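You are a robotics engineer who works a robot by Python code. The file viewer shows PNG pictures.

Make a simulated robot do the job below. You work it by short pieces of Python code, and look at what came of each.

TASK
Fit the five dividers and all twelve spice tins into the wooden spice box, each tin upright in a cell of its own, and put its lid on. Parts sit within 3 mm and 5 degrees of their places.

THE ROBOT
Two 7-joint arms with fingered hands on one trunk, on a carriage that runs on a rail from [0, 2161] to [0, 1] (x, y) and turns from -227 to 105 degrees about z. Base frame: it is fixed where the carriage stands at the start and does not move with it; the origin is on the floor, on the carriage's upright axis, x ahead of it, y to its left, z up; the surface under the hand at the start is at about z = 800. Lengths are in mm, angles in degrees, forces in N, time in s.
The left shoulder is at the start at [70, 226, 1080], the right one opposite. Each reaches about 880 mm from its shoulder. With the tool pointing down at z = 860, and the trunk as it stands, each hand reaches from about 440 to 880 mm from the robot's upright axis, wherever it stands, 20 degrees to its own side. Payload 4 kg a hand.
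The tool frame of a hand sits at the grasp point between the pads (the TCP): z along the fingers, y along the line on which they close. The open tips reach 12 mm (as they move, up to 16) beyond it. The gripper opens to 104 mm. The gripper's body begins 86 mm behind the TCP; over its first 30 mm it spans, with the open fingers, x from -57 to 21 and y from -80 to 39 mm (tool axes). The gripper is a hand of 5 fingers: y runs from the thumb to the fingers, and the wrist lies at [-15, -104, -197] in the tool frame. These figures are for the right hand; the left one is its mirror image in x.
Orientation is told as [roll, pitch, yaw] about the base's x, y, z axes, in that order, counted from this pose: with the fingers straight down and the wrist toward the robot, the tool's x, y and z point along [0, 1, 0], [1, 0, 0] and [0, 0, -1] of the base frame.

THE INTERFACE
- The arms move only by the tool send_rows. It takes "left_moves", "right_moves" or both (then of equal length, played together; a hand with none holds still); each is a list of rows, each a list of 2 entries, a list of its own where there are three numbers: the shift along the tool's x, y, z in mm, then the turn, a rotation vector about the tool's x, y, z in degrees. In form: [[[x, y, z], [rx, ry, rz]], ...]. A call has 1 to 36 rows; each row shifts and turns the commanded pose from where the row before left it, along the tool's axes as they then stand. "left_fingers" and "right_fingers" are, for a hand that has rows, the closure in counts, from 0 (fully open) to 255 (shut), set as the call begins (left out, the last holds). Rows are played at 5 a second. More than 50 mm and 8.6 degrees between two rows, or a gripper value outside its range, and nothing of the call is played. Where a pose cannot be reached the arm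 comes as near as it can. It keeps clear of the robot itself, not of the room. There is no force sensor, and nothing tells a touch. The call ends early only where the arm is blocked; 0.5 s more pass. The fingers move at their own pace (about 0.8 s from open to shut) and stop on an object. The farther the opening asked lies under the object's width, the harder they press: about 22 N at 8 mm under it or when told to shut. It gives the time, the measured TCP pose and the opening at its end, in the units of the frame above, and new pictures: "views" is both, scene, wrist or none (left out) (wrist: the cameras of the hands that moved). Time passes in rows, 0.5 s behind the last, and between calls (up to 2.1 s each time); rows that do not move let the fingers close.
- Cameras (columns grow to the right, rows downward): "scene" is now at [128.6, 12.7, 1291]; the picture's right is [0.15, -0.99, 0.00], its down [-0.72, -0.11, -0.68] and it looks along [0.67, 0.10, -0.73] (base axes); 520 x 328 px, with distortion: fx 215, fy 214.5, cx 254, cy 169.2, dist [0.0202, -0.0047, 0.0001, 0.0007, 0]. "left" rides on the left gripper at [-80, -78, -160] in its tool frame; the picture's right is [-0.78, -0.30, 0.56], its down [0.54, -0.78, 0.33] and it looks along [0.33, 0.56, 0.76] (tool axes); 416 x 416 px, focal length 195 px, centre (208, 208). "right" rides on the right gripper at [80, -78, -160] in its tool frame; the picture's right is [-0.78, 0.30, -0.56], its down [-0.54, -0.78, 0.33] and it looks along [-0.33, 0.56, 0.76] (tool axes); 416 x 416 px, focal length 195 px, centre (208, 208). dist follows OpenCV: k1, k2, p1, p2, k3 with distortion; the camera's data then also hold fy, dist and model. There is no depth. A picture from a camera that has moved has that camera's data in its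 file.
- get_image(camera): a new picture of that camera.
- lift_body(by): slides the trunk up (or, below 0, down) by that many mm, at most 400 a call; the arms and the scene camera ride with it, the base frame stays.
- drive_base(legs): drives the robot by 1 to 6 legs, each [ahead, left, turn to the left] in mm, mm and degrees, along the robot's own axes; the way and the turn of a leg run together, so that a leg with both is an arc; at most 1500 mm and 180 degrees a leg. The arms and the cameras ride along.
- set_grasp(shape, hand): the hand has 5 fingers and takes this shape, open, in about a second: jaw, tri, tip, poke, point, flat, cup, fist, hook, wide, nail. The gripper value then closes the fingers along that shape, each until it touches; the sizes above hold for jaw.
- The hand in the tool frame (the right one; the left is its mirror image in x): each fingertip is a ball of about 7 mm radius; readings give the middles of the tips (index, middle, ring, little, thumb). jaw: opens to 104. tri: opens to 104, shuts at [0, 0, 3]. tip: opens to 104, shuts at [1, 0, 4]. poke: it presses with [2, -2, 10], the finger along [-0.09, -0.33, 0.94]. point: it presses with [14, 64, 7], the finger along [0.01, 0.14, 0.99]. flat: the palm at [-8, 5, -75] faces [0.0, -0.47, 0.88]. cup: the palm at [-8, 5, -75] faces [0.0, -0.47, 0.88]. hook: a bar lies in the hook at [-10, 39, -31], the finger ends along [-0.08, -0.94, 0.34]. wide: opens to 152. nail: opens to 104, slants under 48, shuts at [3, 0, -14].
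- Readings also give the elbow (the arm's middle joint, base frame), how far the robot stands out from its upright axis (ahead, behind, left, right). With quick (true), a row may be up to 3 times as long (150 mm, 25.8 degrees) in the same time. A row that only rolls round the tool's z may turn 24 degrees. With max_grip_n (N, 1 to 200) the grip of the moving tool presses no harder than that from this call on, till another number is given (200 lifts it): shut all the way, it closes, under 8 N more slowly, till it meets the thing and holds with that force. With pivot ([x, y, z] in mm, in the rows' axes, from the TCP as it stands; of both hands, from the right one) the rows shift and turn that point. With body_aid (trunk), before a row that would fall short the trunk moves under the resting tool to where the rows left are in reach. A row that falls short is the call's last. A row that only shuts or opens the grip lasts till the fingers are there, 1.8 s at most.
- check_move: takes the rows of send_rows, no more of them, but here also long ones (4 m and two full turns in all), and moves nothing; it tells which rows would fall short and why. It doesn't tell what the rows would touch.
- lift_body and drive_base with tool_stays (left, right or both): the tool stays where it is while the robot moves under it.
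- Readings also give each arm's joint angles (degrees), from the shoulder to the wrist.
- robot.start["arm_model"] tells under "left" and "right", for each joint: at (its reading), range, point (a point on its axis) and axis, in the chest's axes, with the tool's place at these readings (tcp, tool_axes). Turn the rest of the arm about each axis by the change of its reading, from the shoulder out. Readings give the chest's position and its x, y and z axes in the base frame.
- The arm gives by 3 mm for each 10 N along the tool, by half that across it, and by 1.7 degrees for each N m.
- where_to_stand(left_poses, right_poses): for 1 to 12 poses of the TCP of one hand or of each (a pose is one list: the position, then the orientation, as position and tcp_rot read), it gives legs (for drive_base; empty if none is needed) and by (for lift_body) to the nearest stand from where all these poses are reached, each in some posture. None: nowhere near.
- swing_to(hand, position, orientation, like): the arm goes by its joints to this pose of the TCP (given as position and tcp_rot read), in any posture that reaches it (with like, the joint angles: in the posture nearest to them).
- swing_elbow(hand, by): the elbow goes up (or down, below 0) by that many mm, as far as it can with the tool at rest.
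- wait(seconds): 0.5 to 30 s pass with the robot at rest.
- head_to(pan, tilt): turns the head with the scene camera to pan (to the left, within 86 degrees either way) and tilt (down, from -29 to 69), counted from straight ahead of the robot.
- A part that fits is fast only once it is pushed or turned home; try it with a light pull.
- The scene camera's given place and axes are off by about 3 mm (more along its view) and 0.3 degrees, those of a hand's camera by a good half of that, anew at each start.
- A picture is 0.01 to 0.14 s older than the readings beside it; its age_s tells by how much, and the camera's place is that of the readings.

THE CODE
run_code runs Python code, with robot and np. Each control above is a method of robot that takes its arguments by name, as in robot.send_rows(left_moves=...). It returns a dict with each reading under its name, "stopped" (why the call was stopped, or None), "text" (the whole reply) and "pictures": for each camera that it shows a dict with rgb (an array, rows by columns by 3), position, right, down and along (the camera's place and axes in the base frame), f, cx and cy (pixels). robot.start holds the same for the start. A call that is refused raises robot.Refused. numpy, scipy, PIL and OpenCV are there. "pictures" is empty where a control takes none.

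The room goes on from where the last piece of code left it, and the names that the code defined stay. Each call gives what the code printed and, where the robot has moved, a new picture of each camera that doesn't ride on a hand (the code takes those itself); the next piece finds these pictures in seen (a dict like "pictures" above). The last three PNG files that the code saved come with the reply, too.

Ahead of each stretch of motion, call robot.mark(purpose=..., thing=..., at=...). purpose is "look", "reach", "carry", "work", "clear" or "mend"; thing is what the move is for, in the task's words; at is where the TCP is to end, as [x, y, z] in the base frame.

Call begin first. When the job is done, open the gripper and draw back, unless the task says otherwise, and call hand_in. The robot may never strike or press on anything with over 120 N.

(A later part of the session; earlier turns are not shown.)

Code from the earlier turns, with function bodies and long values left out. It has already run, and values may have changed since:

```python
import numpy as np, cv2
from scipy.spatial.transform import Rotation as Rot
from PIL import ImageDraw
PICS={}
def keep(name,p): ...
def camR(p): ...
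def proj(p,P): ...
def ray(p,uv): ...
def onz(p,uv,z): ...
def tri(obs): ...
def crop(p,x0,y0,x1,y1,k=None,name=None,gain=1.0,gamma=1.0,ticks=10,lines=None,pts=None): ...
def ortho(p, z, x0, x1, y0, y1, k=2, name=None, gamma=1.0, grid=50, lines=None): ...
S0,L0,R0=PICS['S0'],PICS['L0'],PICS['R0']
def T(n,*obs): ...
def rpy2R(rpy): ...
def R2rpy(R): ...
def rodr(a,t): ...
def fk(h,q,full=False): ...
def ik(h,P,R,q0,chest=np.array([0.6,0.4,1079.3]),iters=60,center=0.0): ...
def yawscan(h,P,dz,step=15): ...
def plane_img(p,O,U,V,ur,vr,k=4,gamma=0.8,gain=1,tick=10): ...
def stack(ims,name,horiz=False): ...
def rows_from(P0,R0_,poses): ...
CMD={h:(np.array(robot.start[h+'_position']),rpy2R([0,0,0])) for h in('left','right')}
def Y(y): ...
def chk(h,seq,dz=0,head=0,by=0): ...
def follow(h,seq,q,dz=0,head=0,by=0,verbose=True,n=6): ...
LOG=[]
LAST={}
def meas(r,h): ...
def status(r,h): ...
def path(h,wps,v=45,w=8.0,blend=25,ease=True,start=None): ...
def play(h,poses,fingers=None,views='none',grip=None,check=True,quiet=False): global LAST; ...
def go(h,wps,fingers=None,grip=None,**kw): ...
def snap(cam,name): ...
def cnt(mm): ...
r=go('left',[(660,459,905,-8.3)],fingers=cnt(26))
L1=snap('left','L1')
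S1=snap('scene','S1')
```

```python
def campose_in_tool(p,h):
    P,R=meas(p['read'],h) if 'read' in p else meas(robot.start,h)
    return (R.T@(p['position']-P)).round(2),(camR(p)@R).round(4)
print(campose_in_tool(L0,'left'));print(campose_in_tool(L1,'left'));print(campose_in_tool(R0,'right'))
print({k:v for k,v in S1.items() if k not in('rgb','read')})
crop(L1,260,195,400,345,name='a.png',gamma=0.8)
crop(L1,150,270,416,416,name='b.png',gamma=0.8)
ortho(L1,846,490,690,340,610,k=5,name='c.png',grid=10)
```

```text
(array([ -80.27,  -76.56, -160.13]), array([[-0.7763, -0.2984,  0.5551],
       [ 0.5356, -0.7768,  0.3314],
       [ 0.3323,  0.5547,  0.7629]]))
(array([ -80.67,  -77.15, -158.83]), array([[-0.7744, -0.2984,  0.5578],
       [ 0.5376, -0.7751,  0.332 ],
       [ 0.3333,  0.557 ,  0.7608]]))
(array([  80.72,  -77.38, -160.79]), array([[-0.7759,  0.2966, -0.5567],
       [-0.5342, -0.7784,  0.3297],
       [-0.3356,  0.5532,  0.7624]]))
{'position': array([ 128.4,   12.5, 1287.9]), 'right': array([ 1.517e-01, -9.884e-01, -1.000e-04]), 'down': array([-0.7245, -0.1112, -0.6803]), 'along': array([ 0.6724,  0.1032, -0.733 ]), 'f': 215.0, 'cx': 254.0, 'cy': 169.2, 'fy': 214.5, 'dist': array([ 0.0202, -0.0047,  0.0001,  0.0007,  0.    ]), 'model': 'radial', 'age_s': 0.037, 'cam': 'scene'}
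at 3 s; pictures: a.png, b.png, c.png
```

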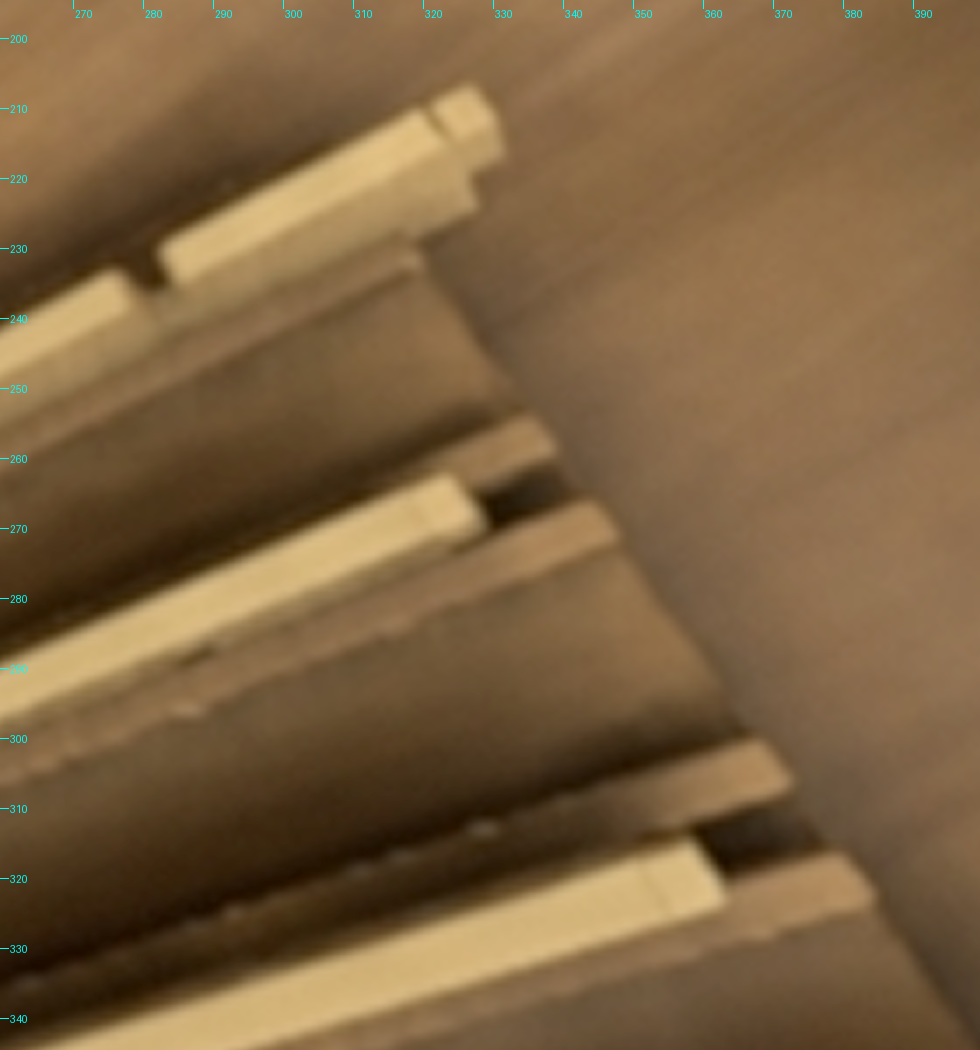

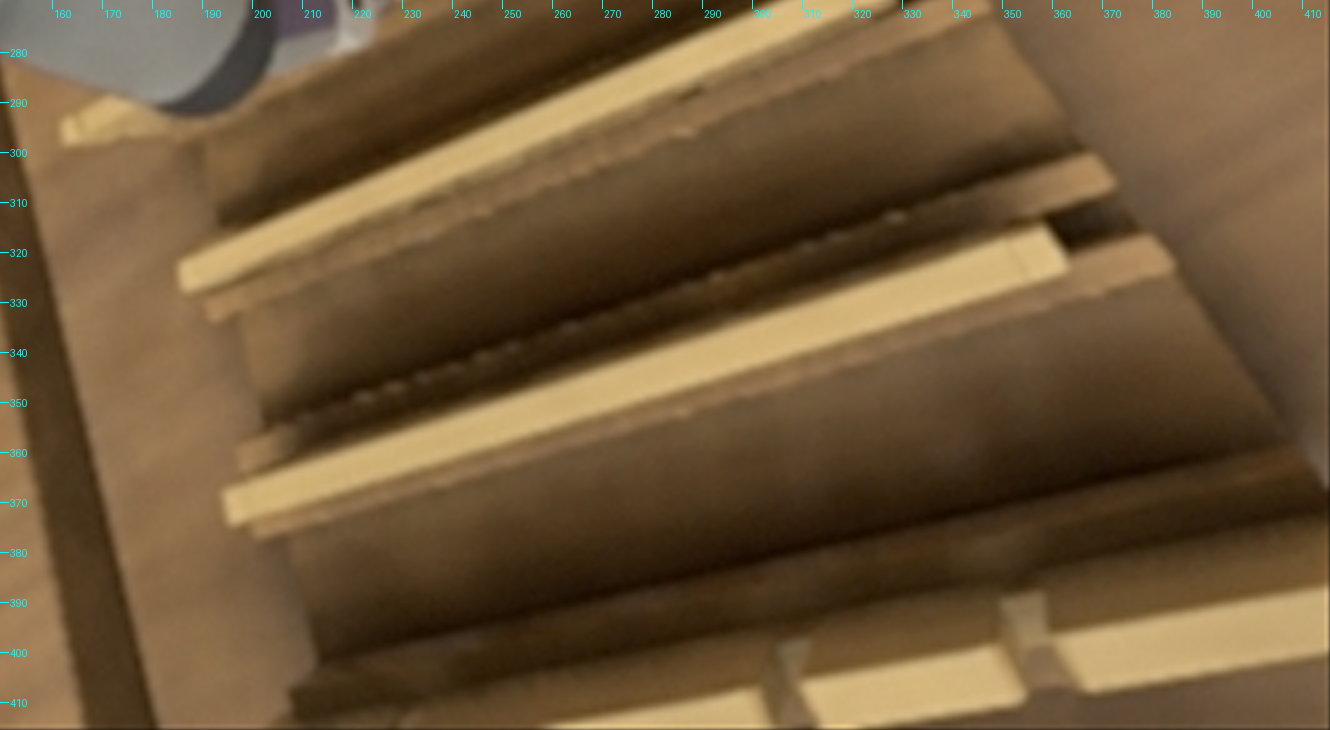

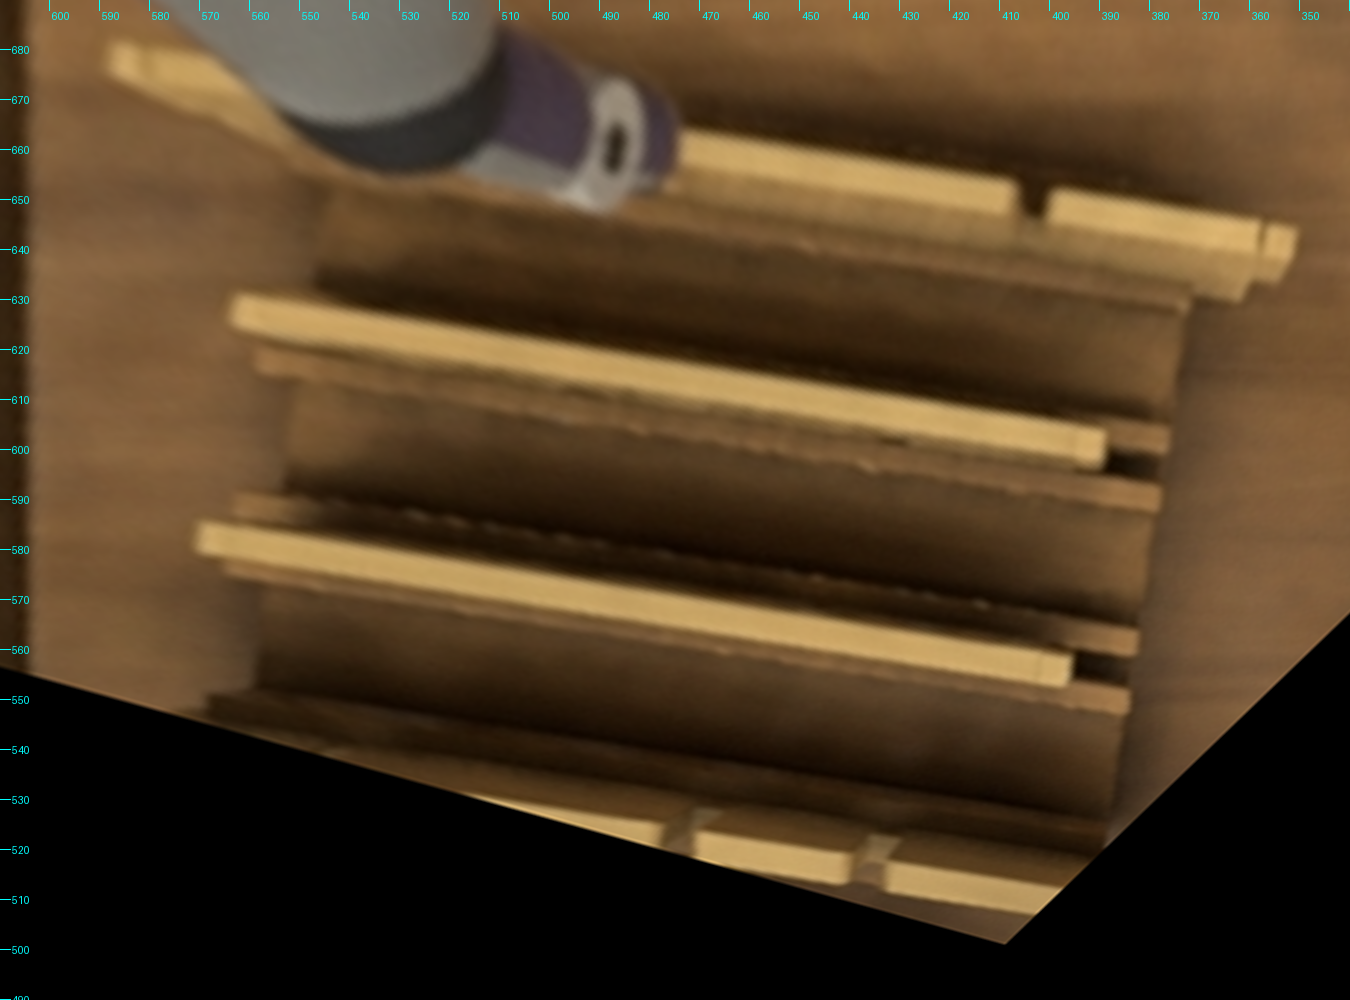

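```python
src=r'''
import numpy as np, cv2
from scipy.spatial.transform import Rotation as Rot
from scipy.optimize import least_squares
from scipy import ndimage as ndi
PAR={}; PRI={}
def par(n,v,s=None,force=False):
    if n not in PAR or force:
        PAR[n]=float(v); PRI[n]=(float(v),s if s is not None else 20.0)
def rv(v):
    v=np.radians(np.asarray(v,float)); t=np.linalg.norm(v)
    if t<1e-12: return np.eye(3)
    return rodr(v/t,t)
def rz(a):
    a=np.radians(a);c,s=np.cos(a),np.sin(a); return np.array([[c,-s,0],[s,c,0],[0,0,1.]])
SIX=['x','y','z','a','b','c']
for cam,(sp,sr) in dict(scene=(3,0.3),left=(1.5,0.2),right=(1.5,0.2)).items():
    for k in SIX: par('cam_%s_%s'%(cam,k),0,sp if k in 'xyz' else sr)
def addpic(name,sp=0.5,sr=0.08):
    for k in SIX: par('pic_%s_%s'%(name,k),0,sp if k in 'xyz' else sr)
def cor(name,P=None):
    P=P or PAR; p=PICS[name]; c=p['cam']; R=camR(p)
    if 'pic_%s_x'%name not in PAR: addpic(name)
    g=lambda pre:np.array([P[pre+k] for k in SIX])
    a=g('cam_%s_'%c); b=g('pic_%s_'%name)
    q=dict(p); q['position']=p['position']+R.T@a[:3]+b[:3]
    u,_,vt=np.linalg.svd(R); R=u@vt
    R2=rv(a[3:])@R@rv(b[3:]).T
    q['right'],q['down'],q['along']=R2; q['cx']=p['cx']-0.5;q['cy']=p['cy']-0.5
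    return q
class Track(dict):
    def __init__(s,d): super().__init__(d); s.used=set()
    def __getitem__(s,k): s.used.add(k); return super().__getitem__(k)
OBJ={}   # name -> function(P,picname) -> (edges {id:(A,B,opts)}, solids [(R,centre,half)])
MASK={}
def hidden(C,X,solids,eps=0.35):
    hid=np.zeros(len(X),bool)
    for R,c,h in solids:
        o=R.T@(C-c); d=(X-C)@R; h=np.array(h)-eps
        with np.errstate(divide='ignore',invalid='ignore'):
            t1=(-h-o)/d; t2=(h-o)/d
        tn=np.minimum(t1,t2).max(1); tf=np.maximum(t1,t2).min(1)
        hid|=(tn<tf)&(tn<1)&(tf>0)
    return hid
MEAS={}  # (pic,obj) -> list of (edge id, ts, uv, sigma)
def measure(pic,objs,rng=2.0,occl=(),step=4.0,ming=2.0,only=None,end=2.0):
    q=cor(pic); img=q['rgb'].astype(np.float32); H,W=img.shape[:2]
    solids=[s for o in set(list(objs)+list(occl)) for s in OBJ[o](PAR,pic)[1]]
    m=MASK.get(pic)
    for o in objs:
        out=[]
        for eid,(A,B,op) in OBJ[o](PAR,pic)[0].items():
            if only and not only(o,eid): continue
            if min((A-q['position'])@q['along'],(B-q['position'])@q['along'])<25: continue
            a,b=proj(q,np.array([A,B])); L=np.linalg.norm(b-a)
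            if L<2*end+0.5 or L>3000: continue
            n=max(1,int((L-2*end)/step)); s=(end+(np.arange(n)+0.5)*(L-2*end)/n)/L
            za=(A-q['position'])@q['along']; zb=(B-q['position'])@q['along']
            ts=s*za/(s*za+(1-s)*zb)
            X=A+ts[:,None]*(B-A); uv=proj(q,X)
            tg=proj(q,X+(B-A)*1e-3)-uv; tg/=np.linalg.norm(tg,axis=1,keepdims=True); nr=np.c_[-tg[:,1],tg[:,0]]
            ok=(uv[:,0]>4)&(uv[:,0]<W-5)&(uv[:,1]>4)&(uv[:,1]<H-5)
            dt=2.0/L
            for e in (-dt,0,dt): ok&=~hidden(q['position'],A+np.clip(ts+e,0.01,0.99)[:,None]*(B-A),solids)
            if m is not None: ok&=~m[np.clip(uv[:,1].round().astype(int),0,H-1),np.clip(uv[:,0].round().astype(int),0,W-1)]
            if 'clear' in op:   # need a given px distance to a neighbouring edge
                for off in op['clear']:
                    ok&=np.abs(((proj(q,X+off)-uv)*nr).sum(1))>op.get('minpx',2.2)
            if not ok.any(): continue
            ds=np.arange(-rng-1,rng+1.01,0.25); hw=min((L-2*end)/n/2,2.5); al=np.linspace(-hw,hw,7)
            G=uv[ok][:,None,None,:]+ds[None,:,None,None]*nr[ok][:,None,None,:]+al[None,None,:,None]*tg[ok][:,None,None,:]
            pr=np.stack([ndi.map_coordinates(SPL(pic)[c],[G[...,1],G[...,0]],order=3,prefilter=False,mode='nearest') for c in range(3)],-1).mean(2)
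            g=(pr[:,4:]-pr[:,:-4]); dd=ds[2:-2]
            if 'bright' in op:  # direction (3D) toward the brighter side
                sg=np.sign(((proj(q,X[ok]+0.2*op['bright'])-uv[ok])*nr[ok]).sum(1)); gm=g.mean(2)*sg[:,None]
            else: gm=np.sqrt((g**2).mean(2))
            T=[];UV=[];SG=[]
            for i in range(len(gm)):
                y=gm[i]; pk=[j for j in range(1,len(y)-1) if y[j]>=y[j-1] and y[j]>y[j+1] and y[j]>ming and abs(dd[j])<=rng]
                if not pk: continue
                j=max(pk,key=lambda j:y[j]*np.exp(-0.5*(dd[j]/rng)**2))
                d=dd[j]+0.25*0.5*(y[j-1]-y[j+1])/(y[j-1]-2*y[j]+y[j+1])
                T.append(ts[ok][i]);UV.append(uv[ok][i]+d*nr[ok][i]);SG.append(np.hypot(0.15,1.5/y[j]))
            if T: out.append((eid,np.array(T),np.array(UV),np.array(SG)*op.get('s',1)*np.sqrt(1+len(T)/4.)))
        MEAS[(pic,o)]=out
_SPL={}
def SPL(pic):
    if pic not in _SPL: _SPL[pic]=[ndi.spline_filter(PICS[pic]['rgb'][...,c].astype(float),order=3,mode='nearest') for c in range(3)]
    return _SPL[pic]
PTS={}  # (pic,key) -> (function(P,pic)->3D, uv, sigma)
def res_one(key,P,raw=False):
    pic,o=key; q=cor(pic,P)
    if key in PTS:
        f,uv,s=PTS[key]; return (proj(q,f(P,pic))-np.array(uv)).ravel()/(1 if raw else s)
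    if not MEAS[key]: return np.zeros(0)
    E=OBJ[o](P,pic)[0]
    X=np.concatenate([E[e][0]+t[:,None]*(E[e][1]-E[e][0]) for e,t,_,_ in MEAS[key]])
    D=np.concatenate([np.repeat([(E[e][1]-E[e][0])*1e-3],len(t),0) for e,t,_,_ in MEAS[key]])
    uv=np.concatenate([m[2] for m in MEAS[key]]); sg=np.concatenate([m[3] for m in MEAS[key]])
    a=proj(q,X); tg=proj(q,X+D)-a; tg/=np.linalg.norm(tg,axis=1,keepdims=True)
    r=(uv-a)[:,1]*tg[:,0]-(uv-a)[:,0]*tg[:,1]
    return r if raw else r/sg
SIG={}
def solve(keys=None,free=None,iters=4,verbose=True):
    keys=[k for k in (keys or list(MEAS)+list(PTS)) if k in PTS or MEAS.get(k)]
    dep={}
    for k in keys:
        cor(k[0]); t=Track(PAR); res_one(k,t); dep[k]=[n for n in t.used if (free is None or free(n)) and PRI[n][1]>0]
    names=sorted(set(n for k in keys for n in dep[k])); ix={n:i for i,n in enumerate(names)}
    for it in range(iters):
        Hh=np.diag([1/PRI[n][1]**2 for n in names]); g=np.array([(PAR[n]-PRI[n][0])/PRI[n][1]**2 for n in names]); chi=0;N=0
        for k in keys:
            r=res_one(k,PAR); J=np.zeros((len(r),len(dep[k])))
            for j,n in enumerate(dep[k]):
                v=PAR[n]; PAR[n]=v+1e-3; J[:,j]=(res_one(k,PAR)-r)/1e-3; PAR[n]=v
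            w=1/(1+(r/1.2)**2) if k not in PTS else 1/(1+(r/3)**2); I=[ix[n] for n in dep[k]]
            Hh[np.ix_(I,I)]+=J.T@(J*w[:,None]); g[I]+=J.T@(w*r); chi+=(w*r*r).sum();N+=len(r)
        d=-np.linalg.solve(Hh,g)
        for n in names: PAR[n]+=d[ix[n]]
    C=np.linalg.inv(Hh)
    for n in names: SIG[n]=np.sqrt(C[ix[n],ix[n]])
    if verbose: print('N',N,'chi/N %.2f'%(chi/max(N,1)),'step %.3f'%np.abs(d).max())
def show(*pre):
    for p in pre:
        print(p,'  '.join('%s %.2f(%.2f)'%(n[len(p):],PAR[n],SIG.get(n,0)) for n in PAR if n.startswith(p)))
def report(pic,o):
    r=res_one((pic,o),PAR,True);i=0;s=[]
    for e,t,_,_ in MEAS[(pic,o)]:
        s.append('%s:%.2f/%d'%(e,np.median(r[i:i+len(t)]),len(t)));i+=len(t)
    print(pic,o,' '.join(s))
def overlay(pic,objs,box=None,name=None,k=None,gamma=0.75,gain=1.0,dots=True,occl=()):
    q=cor(pic); L=[]
    solids=[s for o in set(list(objs)+list(occl)) for s in OBJ[o](PAR,pic)[1]]
    for o in objs:
        for e,(A,B,op) in OBJ[o](PAR,pic)[0].items():
            X=np.linspace(A,B,25); ok=((X-q['position'])@q['along']>20)&~hidden(q['position'],X,solids)
            for i in range(24):
                if ok[i] and ok[i+1]: L.append([X[i],X[i+1]])
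    H,W=q['rgb'].shape[:2]
    if box is None:
        uv=proj(q,np.array(L).reshape(-1,3)); box=(int(max(0,uv[:,0].min()-8)),int(max(0,uv[:,1].min()-8)),int(min(W,uv[:,0].max()+8)),int(min(H,uv[:,1].max()+8)))
    x0,y0,x1,y1=box
    if k is None: k=max(1,min(10,int(min(1400/(x1-x0),1100/(y1-y0)))))
    im=crop(q,x0,y0,x1,y1,k=k,gamma=gamma,gain=gain,lines=L,ticks=20); d=ImageDraw.Draw(im)
    if dots:
        for o in objs:
            for e,t,uv,s in MEAS.get((pic,o),[]):
                for u,v in uv:
                    X,Yy=(u-x0+0.5)*k-0.5,(v-y0+0.5)*k-0.5; d.ellipse([X-1.5,Yy-1.5,X+1.5,Yy+1.5],fill=(255,0,0))
    if name: im.save(name)
    return im
def polymask(pic,*polys):
    m=np.zeros(PICS[pic]['rgb'].shape[:2],np.uint8)
    for p in polys: cv2.fillPoly(m,[np.array(p,np.int32)],1)
    MASK[pic]=cv2.dilate(m,np.ones((7,7),np.uint8))>0
'''
exec(src)
# ---- models
for n,v,s in [('d_t',6,0.5),('d_LL',236,3),('d_LS',173,3),('d_h',38,3),('d_tab',6,1),('d_th',19,2),('d_nw',7,1),('d_ztop',848,5),('tab_z',800,3),
  ('n_1',53,2),('n_2',14,2),('n_3',-66,2),('m_1',-28,2),('m_2',39,2),
  ('b_x',485.5,5),('b_y',162,5),('b_a',-1.4,2),('b_L',237.5,4),('b_W',174,4),('b_t',9.5,2),('b_z',871,4),('b_lt',6,1),('b_lz',846,4),('b_fz',808,3),('b_nw',7,1),
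  ('lid_x',775,5),('lid_y',158,5),('lid_a',3,3),('lid_L',256,6),('lid_W',193,5),('lid_z',810,4),('lid_f',18,3),('lid_m',20,4)]: par(n,v,s)
DIV={'D1':(661.8,469,-8.4,1,True),'D2':(615.9,475,-8.4,1,False),'D3':(570.7,482,-8.2,-1,False),'D4':(526.4,488,-8.2,-1,True),'D5':(481.5,495,-8.2,1,False)}
for n,(x,y,a,sg,lg) in DIV.items(): par(n+'_x',x,5);par(n+'_y',y,5);par(n+'_a',a,2);par(n+'_r',0,0.4)
HELD={}  # (pic,obj) -> function(P,pic)->(R,O)
def divider_geom(P,R,O,long,sg):
    # local: x across, y along, z up, origin top centre. sg=+1: as in box for long; for short notch m at y=-sg*m
    t=P['d_t']/2; L=(P['d_LL'] if long else P['d_LS'])/2; h=P['d_h']; th=P['d_th']; tb=P['d_tab']; nw=P['d_nw']/2
    w=lambda x,y,z:O+R@np.array([x,y,z]); ex,ey,ez=R.T; E={};S=[]
    ns=sorted(sg*P[k] for k in('n_1','n_2','n_3')) if long else []
    bs=[-L]+[v for n in ns for v in(n-nw,n+nw)]+[L]
    for i in range(0,len(bs),2):
        a,b=bs[i],bs[i+1]
        for s in(1,-1): E['top%d%+d'%(i//2,s)]=(w(s*t,a,0),w(s*t,b,0),dict(bright=-s*ex,clear=[-2*s*t*ex],minpx=2.8))
        E['ea%d'%(i//2)]=(w(-t,a,0),w(t,a,0),dict(bright=ey,clear=[4*ey,-6*ey],minpx=2.0)); E['eb%d'%(i//2)]=(w(-t,b,0),w(t,b,0),dict(bright=-ey,clear=[-4*ey,6*ey],minpx=2.0))
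        S.append((R,w(0,(a+b)/2,-th/2),[t,(b-a)/2,th/2]))
    S.append((R,w(0,0,-(h+th)/2+0.5),[t,L-tb,(h-th)/2+0.5]))
    return E,S
def mkdiv(n):
    def f(P,pic):
        if (pic,n) in HELD: R,O=HELD[(pic,n)](P,pic)
        else: R=rz(P[n+'_a'])@rv([0,P[n+'_r'],0]); O=np.array([P[n+'_x'],P[n+'_y'],P['d_ztop']])
        return divider_geom(P,R,O,DIV[n][4],DIV[n][3])
    return f
for n in DIV: OBJ[n]=mkdiv(n)
def boxpose(P,pic=None): return rz(P['b_a']),np.array([P['b_x'],P['b_y'],0])
def box(P,pic):
    R,O=boxpose(P,pic); w=lambda x,y,z:O+R@np.array([x,y,z]); ex,ey,ez=R.T
    a,b,t,z,lt,lz,fz,z0=P['b_W']/2,P['b_L']/2,P['b_t'],P['b_z'],P['b_lt'],P['b_lz'],P['b_fz'],P['tab_z'];E={};S=[]
    for s in(1,-1):
        E['ox%+d'%s]=(w(s*(a+t),-b-t,z),w(s*(a+t),b+t,z),dict(clear=[-s*t*ex]))
        E['oy%+d'%s]=(w(-a-t,s*(b+t),z),w(a+t,s*(b+t),z),dict(clear=[-s*t*ey]))
        E['ix%+d'%s]=(w(s*a,-b,z),w(s*a,b,z),dict(clear=[s*t*ex],bright=s*ex))
        E['iy%+d'%s]=(w(-a,s*b,z),w(a,s*b,z),dict(clear=[s*t*ey],bright=s*ey))
        E['bx%+d'%s]=(w(s*(a+t),-b-t,z0),w(s*(a+t),b+t,z0),dict(clear=[60*ez],s=2,minpx=4))
        E['by%+d'%s]=(w(-a-t,s*(b+t),z0),w(a+t,s*(b+t),z0),dict(clear=[60*ez],s=2,minpx=4))
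        S+=[(R,w(s*(a+t/2),0,(z+z0)/2),[t/2,b+t,(z-z0)/2]),(R,w(0,s*(b+t/2),(z+z0)/2),[a+t,t/2,(z-z0)/2])]
    return E,S
OBJ['box']=box
def lid(P,pic):
    if (pic,'lid') in HELD: R,O=HELD[(pic,'lid')](P,pic)
    else: R=rz(P['lid_a']);O=np.array([P['lid_x'],P['lid_y'],P['lid_z']])
    w=lambda x,y,z:O+R@np.array([x,y,z]); ex,ey,ez=R.T
    a,b,f,m=P['lid_L']/2,P['lid_W']/2,P['lid_f'],P['lid_m']/2;E={}
    for s in(1,-1):
        E['ox%+d'%s]=(w(s*a,-b,0),w(s*a,b,0),dict(s=1.5));E['oy%+d'%s]=(w(-a,s*b,0),w(a,s*b,0),dict(s=1.5))
        E['iy%+d'%s]=(w(-a+f,s*(b-f),0),w(a-f,s*(b-f),0),dict(s=1.5))
    return E,[(R,w(0,0,-4),[a,b,4])]
OBJ['lid']=lid
polymask('L0',[(0,250),(25,250),(140,168),(165,172),(208,190),(205,205),(170,218),(158,225),(190,245),(207,272),(235,287),(246,315),(235,324),(205,315),(165,295),(142,282),(120,322),(95,350),(85,416),(0,416)])
LH=[(0,250),(25,250),(138,168),(165,175),(198,188),(221,222),(205,240),(200,255),(228,255),(228,275),(205,288),(190,295),(140,279),(120,322),(95,350),(85,416),(0,416)]
polymask('L1',LH)
overlay('L1',['D1','D2','D3','D4','lid'],name='a.png');overlay('L0',list(DIV)+['box','lid'],name='b.png');overlay('S0',list(DIV)+['box','lid'],name='c.png')
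```

```text
at 3 s; pictures: a.png, b.png, c.png
```

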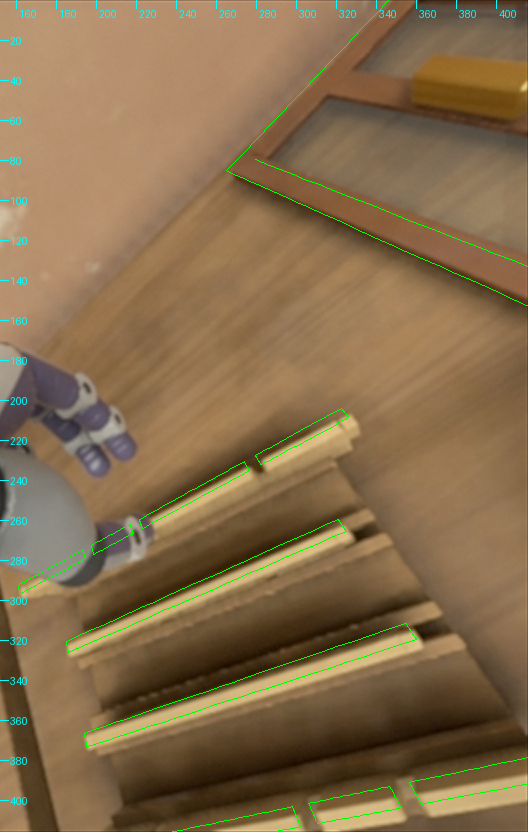

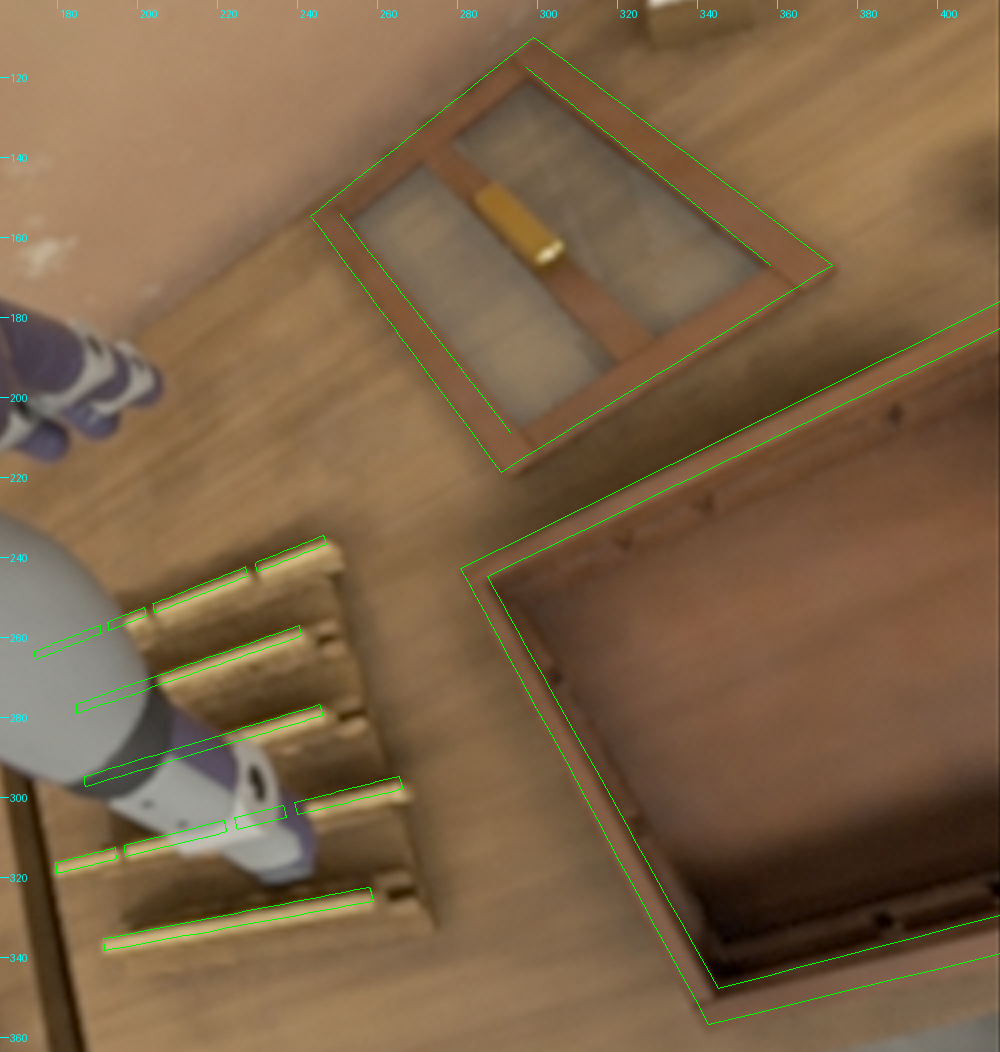

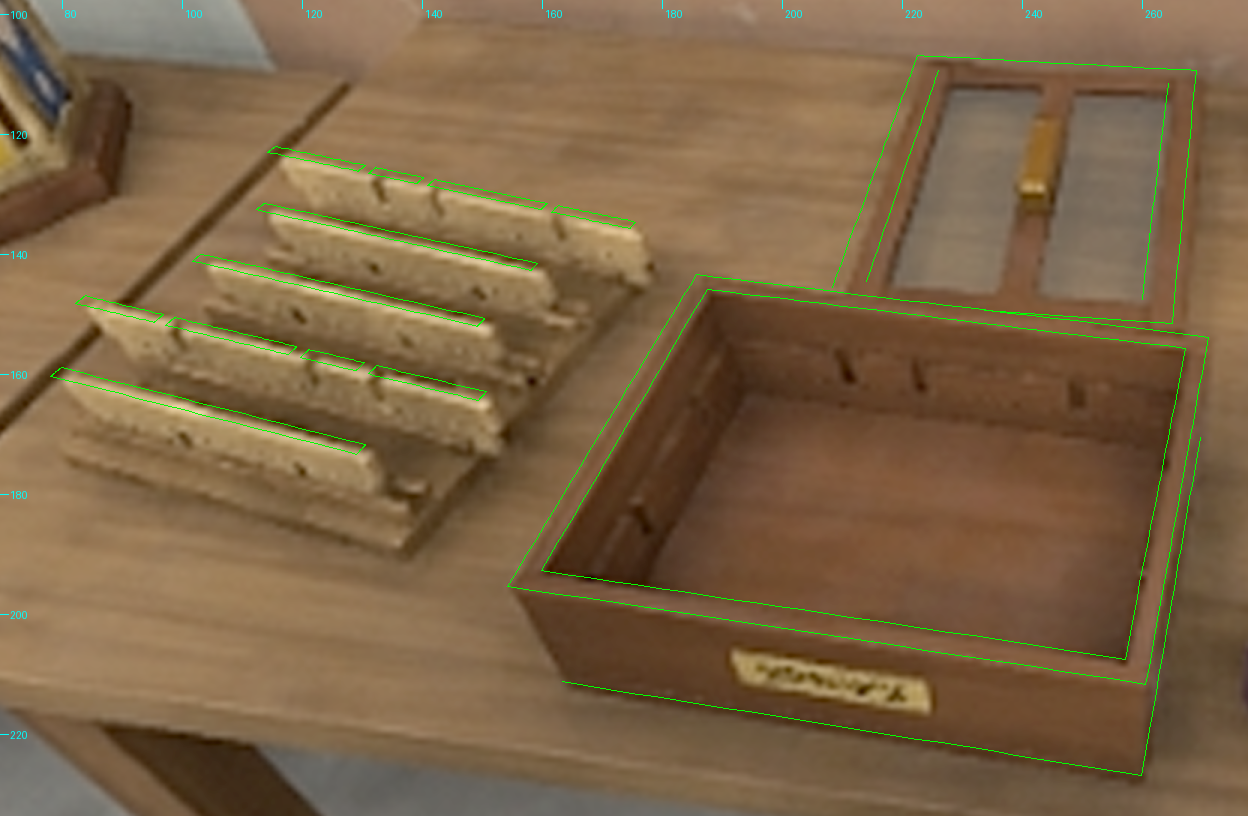

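```python
PAR['d_ztop']=846; PAR['lid_f']=21; PAR['cam_scene_b']=0.2
for n in DIV: PAR[n+'_x']-=2
ALLD=list(DIV)
for rng in (3,2,1.5,1.2):
    measure('L1',['D1','D2','D3','D4','lid'],rng=rng+1.0)
    measure('L0',ALLD+['box','lid'],rng=min(rng,2))
    for s in ('S0','S1'): measure(s,['box','lid'],rng=min(rng,2))
    measure('R0',['lid'],rng=rng+1)
    solve()
show('cam_left','cam_scene','cam_right','d_','n_','b_','lid_','tab_z',*[n+'_' for n in DIV])
overlay('L1',['D1','D2','D3','D4'],name='a.png');overlay('L0',list(DIV)+['box','lid'],name='b.png');overlay('S0',list(DIV)+['box','lid'],name='c.png')
```

```text
N 1163 chi/N 0.25 step 0.461
N 1093 chi/N 0.18 step 0.134
N 1087 chi/N 0.17 step 0.031
N 1083 chi/N 0.16 step 0.020
cam_left _x -0.70(1.17)  _y -0.60(1.15)  _z 0.68(1.08)  _a 0.14(0.11)  _b -0.07(0.13)  _c -0.05(0.14)
cam_scene _x -0.56(2.02)  _y -2.51(1.86)  _z 2.35(1.68)  _a -0.11(0.14)  _b 0.30(0.16)  _c 0.05(0.16)
cam_right _x 0.79(1.30)  _y 0.82(1.22)  _z -0.32(1.27)  _a -0.07(0.14)  _b -0.03(0.16)  _c -0.10(0.15)
d_ t 6.50(0.06)  LL 237.51(1.51)  LS 175.26(1.12)  h 38.00(3.00)  tab 6.00(1.00)  th 19.00(2.00)  nw 7.06(0.17)  ztop 847.29(1.83)
n_ 1 52.67(1.37)  2 14.28(1.37)  3 -65.64(0.51)
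b_ x 485.06(1.10)  y 164.88(1.05)  a -1.51(0.15)  L 238.30(0.88)  W 170.93(0.62)  t 8.92(0.13)  z 871.88(1.45)  lt 6.00(1.00)  lz 846.00(4.00)  fz 808.00(3.00)  nw 7.00(0.00)
lid_ x 771.12(1.51)  y 157.20(1.14)  a 3.67(0.14)  L 256.77(0.99)  W 192.15(0.59)  z 810.52(1.45)  f 20.59(0.19)  m 20.00(4.00)
tab_z  797.54(1.62)
D1_ x 659.18(1.29)  y 469.06(1.30)  a -8.82(0.16)  r -0.13(0.40)
D2_ x 614.30(1.18)  y 476.02(1.29)  a -8.80(0.16)  r -0.05(0.40)
D3_ x 569.25(1.13)  y 482.76(1.30)  a -8.83(0.15)  r -0.02(0.40)
D4_ x 523.89(1.19)  y 488.70(1.77)  a -8.74(0.14)  r -0.30(0.40)
D5_ x 479.27(1.43)  y 495.34(4.94)  a -8.80(0.20)  r 0.01(0.40)
at 3 s; pictures: a.png, b.png, c.png
```

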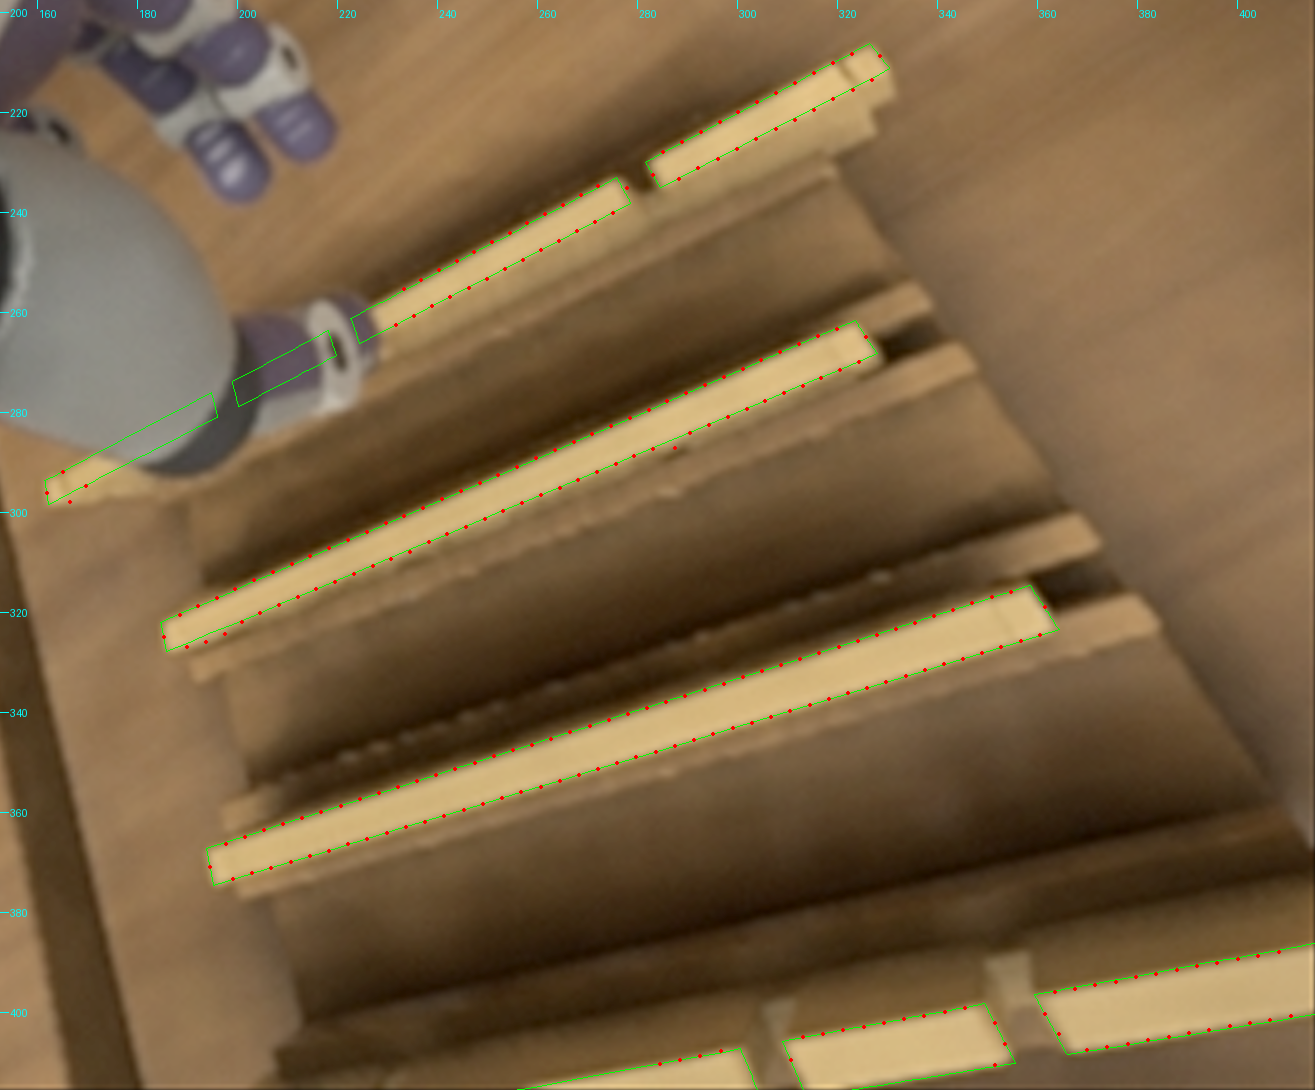

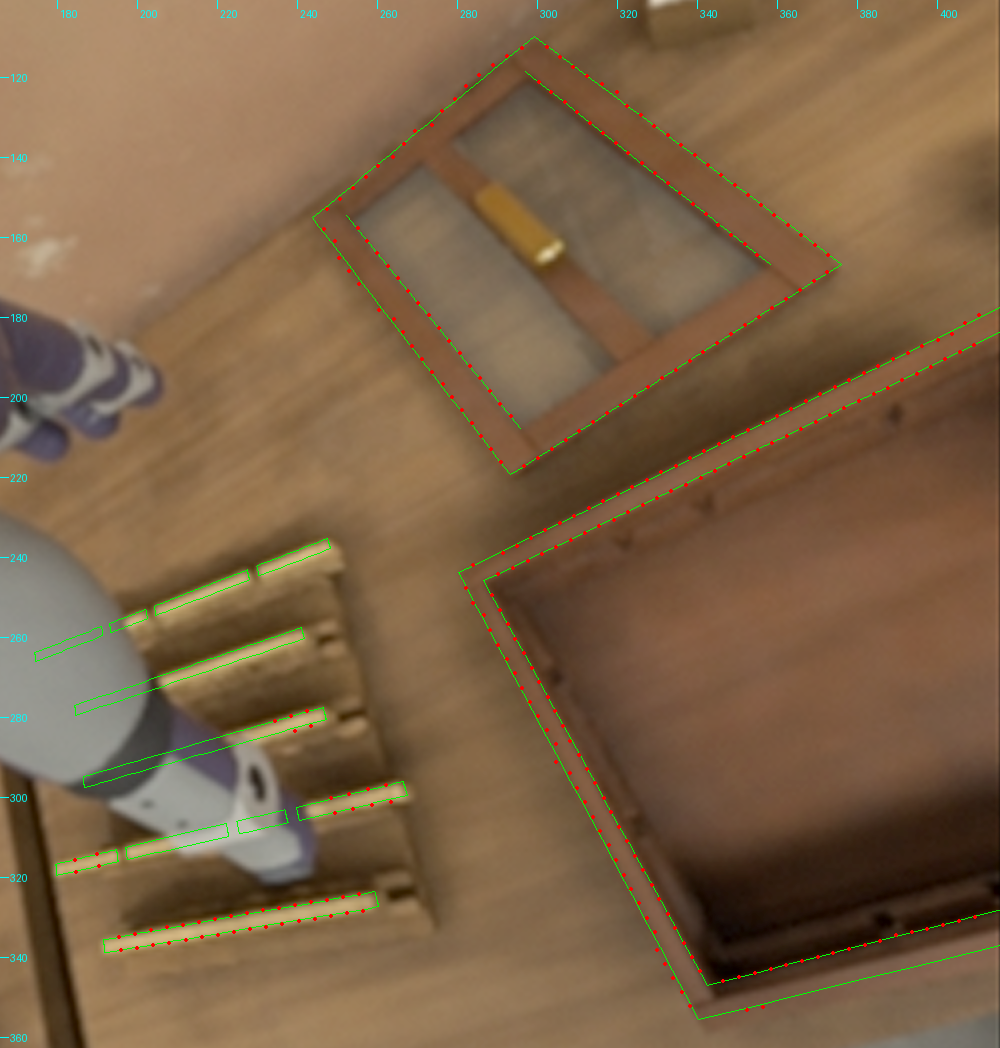

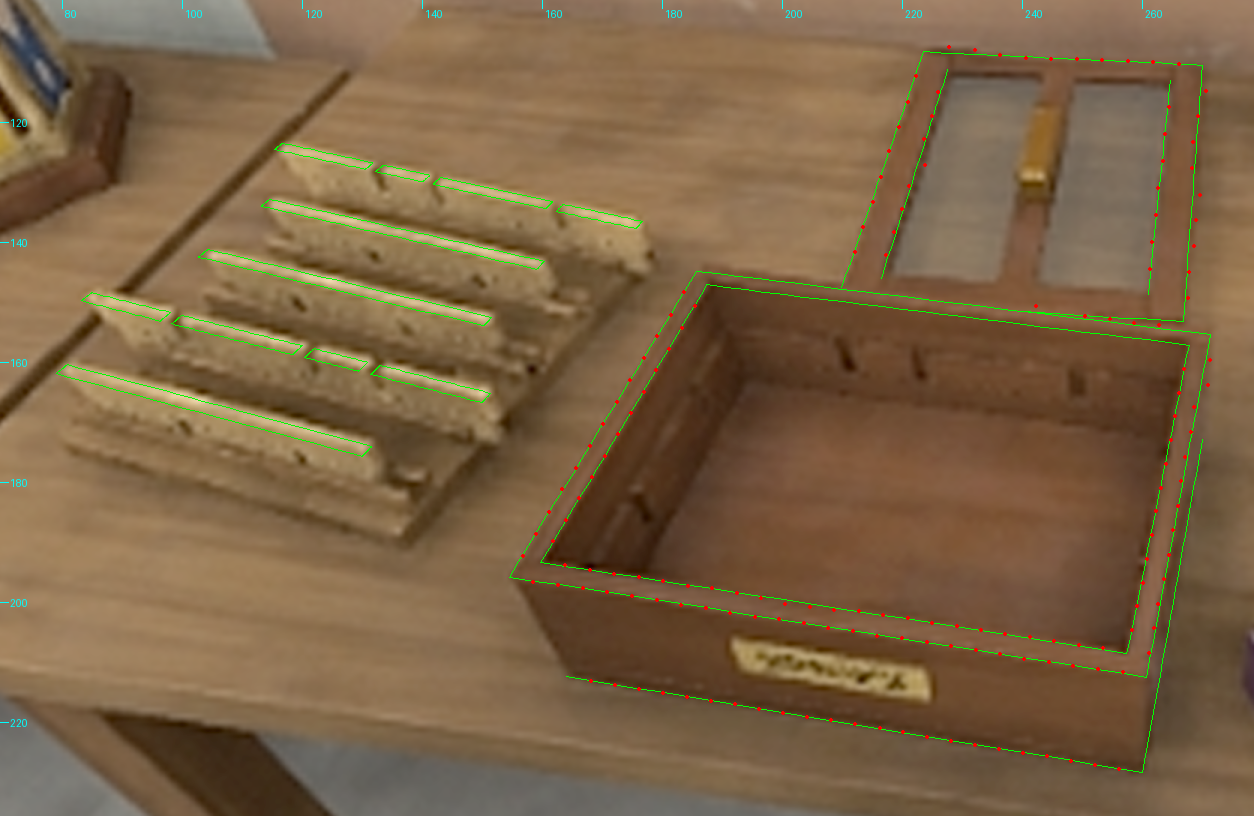

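```python
def divgrip(n,off): 
    R=rz(PAR[n+'_a']); return np.array([PAR[n+'_x'],PAR[n+'_y'],0])+R@[0,off,0]
g=divgrip('D1',-5); print(g)
robot.mark(purpose='reach',thing='first long divider',at=[float(g[0]),float(g[1]),840.])
r=go('left',[(g[0],g[1],870,-9.0),(g[0],g[1],840,-9.0)],v=[30,20])
L2=snap('left','L2')
r=play('left',[CMD['left']],fingers=255,grip=15)
print(r['left_fingertips'])
L3=snap('left','L3')
stack([crop(L2,120,160,400,330,k=4,gamma=0.8,ticks=20),crop(L3,120,160,400,330,k=4,gamma=0.8,ticks=20)],'a.png')
```

```text
[658.4104509  464.11899156   0.        ]
t 4.3 stopped None | left pos [657.7 466.1 837.9] rot [-0.1, -0.1, -8.9] open 27.0 | meas-cmd [-0.7  2.  -2.1] [-0.11 -0.08  0.1 ] | q [ 54.  56. -38.  72.  68. -66.  -5.]
t 6.3 stopped None | left pos [657.8 465.8 837.9] rot [-0.1, -0.1, -8.9] open 2.3 | meas-cmd [-0.6  1.7 -2.1] [-0.11 -0.08  0.1 ] | q [ 54.  56. -38.  72.  68. -66.  -5.]
[[-10.0, 4.8, 4.1], [8.6, 5.8, 2.7], [25.4, -7.3, -59.9], [35.2, -7.3, -65.8], [0.2, -9.7, 2.3]]
at 6 s; pictures: scene, a.png
```

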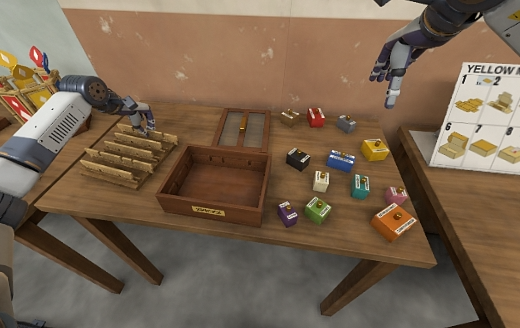

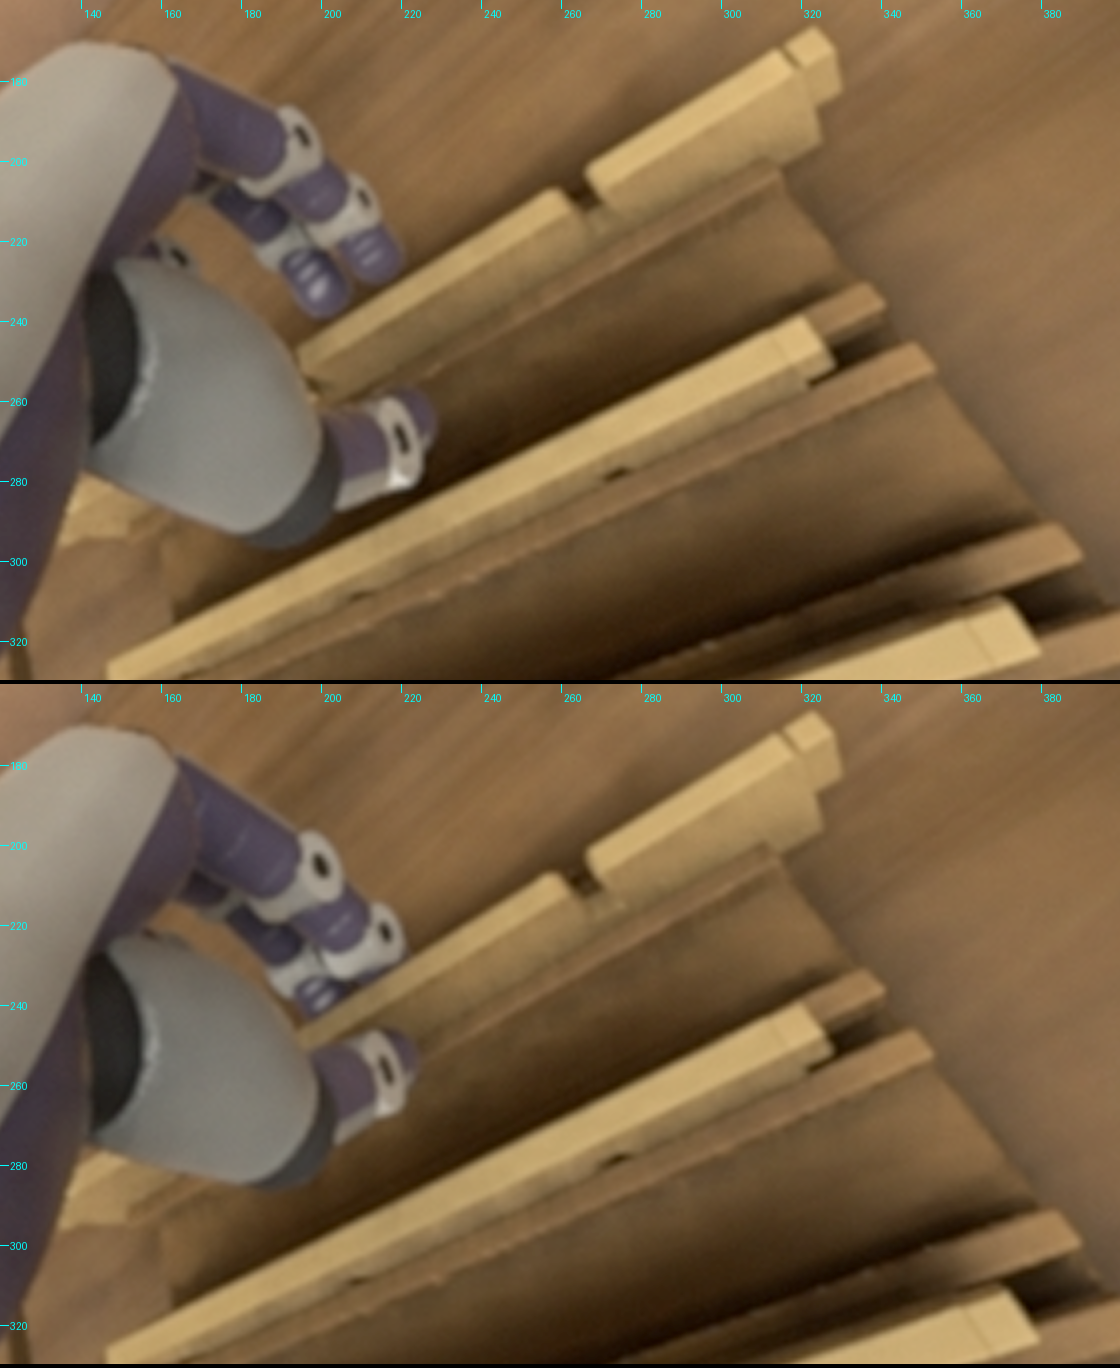

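```python
LH_open=[(0,250),(25,250),(138,168),(165,175),(198,186),(221,222),(205,240),(193,243),(199,260),(228,255),(229,275),(205,290),(190,297),(140,279),(120,322),(95,350),(85,416),(0,416)]
LH_shut=[(0,250),(25,250),(138,168),(165,175),(203,195),(222,220),(218,230),(203,241),(192,243),(198,252),(222,245),(224,255),(220,266),(205,275),(190,287),(138,277),(120,322),(95,350),(85,416),(0,416)]
polymask('L2',LH_open);polymask('L3',LH_shut)
MEAS[('L0','box')]=[m for m in MEAS[('L0','box')] if m[0] not in('ix-1','ox-1')]
for rng in (3,2,1.5):
    measure('L2',['D1','D2','D3','D4','lid'],rng=rng)
    measure('L3',['D2','D3','D4','lid'],rng=rng)
    solve()
show('cam_left','cam_scene','d_','n_','b_','lid_','tab_z',*[n+'_' for n in DIV],'pic_L')
q=cor('L2'); R=rz(PAR['D1_a']); O=np.array([PAR['D1_x'],PAR['D1_y'],0])
q1=cor('L1')
stack([plane_img(q,O-R[:,0]*3,-R[:,1],[0,0,1],(-130,130),(800,856),k=5),plane_img(cor('L3'),O-R[:,0]*3,-R[:,1],[0,0,1],(-130,130),(800,856),k=5),plane_img(q,O-R[:,0]*3,-R[:,1],[0,0,1],(50,130),(800,856),k=10,tick=5)],'a.png')
overlay('L2',['D1','D2','D3','D4'],name='b.png')
```

```text
N 1732 chi/N 0.14 step 0.339
N 1733 chi/N 0.14 step 0.026
N 1732 chi/N 0.14 step 0.008
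cam_left _x -0.11(1.14)  _y -0.89(1.10)  _z 0.82(1.12)  _a 0.13(0.09)  _b -0.02(0.11)  _c -0.09(0.13)
cam_scene _x -0.88(2.06)  _y -2.28(1.89)  _z 1.91(2.02)  _a -0.13(0.14)  _b 0.30(0.16)  _c 0.05(0.16)
d_ t 6.40(0.04)  LL 237.62(1.06)  LS 175.14(0.78)  h 38.00(3.00)  tab 6.00(1.00)  th 19.00(2.00)  nw 6.98(0.17)  ztop 847.82(1.35)
n_ 1 52.60(1.37)  2 14.28(1.37)  3 -66.56(0.40)
b_ x 484.83(1.24)  y 165.01(1.04)  a -1.51(0.15)  L 238.13(0.84)  W 171.72(1.30)  t 8.88(0.13)  z 872.53(1.58)  lt 6.00(1.00)  lz 846.00(4.00)  fz 808.00(3.00)  nw 7.00(0.00)
lid_ x 771.48(1.33)  y 157.65(1.10)  a 3.71(0.13)  L 256.94(0.87)  W 192.15(0.49)  z 810.54(1.27)  f 20.54(0.14)  m 20.00(4.00)
tab_z  798.24(1.71)
D1_ x 659.54(1.15)  y 469.61(1.19)  a -8.90(0.15)  r -0.36(0.39)
D2_ x 614.65(1.11)  y 476.55(1.18)  a -8.80(0.14)  r -0.22(0.40)
D3_ x 569.60(1.10)  y 483.39(1.19)  a -8.78(0.13)  r -0.17(0.40)
D4_ x 524.30(1.14)  y 489.06(1.72)  a -8.73(0.14)  r -0.26(0.39)
D5_ x 479.64(1.38)  y 495.29(4.94)  a -8.78(0.20)  r 0.01(0.40)
pic_L 1_x 0.28(0.33)  1_y 0.67(0.34)  1_z 0.75(0.32)  1_a 0.05(0.06)  1_b -0.02(0.06)  1_c 0.04(0.05)  0_x -0.01(0.44)  0_y 0.15(0.47)  0_z -0.17(0.47)  0_a 0.04(0.07)  0_b 0.02(0.06)  0_c 0.01(0.06)  2_x -0.11(0.31)  2_y -0.31(0.31)  2_z -0.29(0.31)  2_a -0.04(0.06)  2_b 0.02(0.06)  2_c -0.03(0.05)  3_x -0.07(0.31)  3_y -0.54(0.31)  3_z -0.32(0.31)  3_a -0.03(0.06)  3_b 0.01(0.06)  3_c -0.02(0.05)
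at 6 s; pictures: a.png, b.png
```

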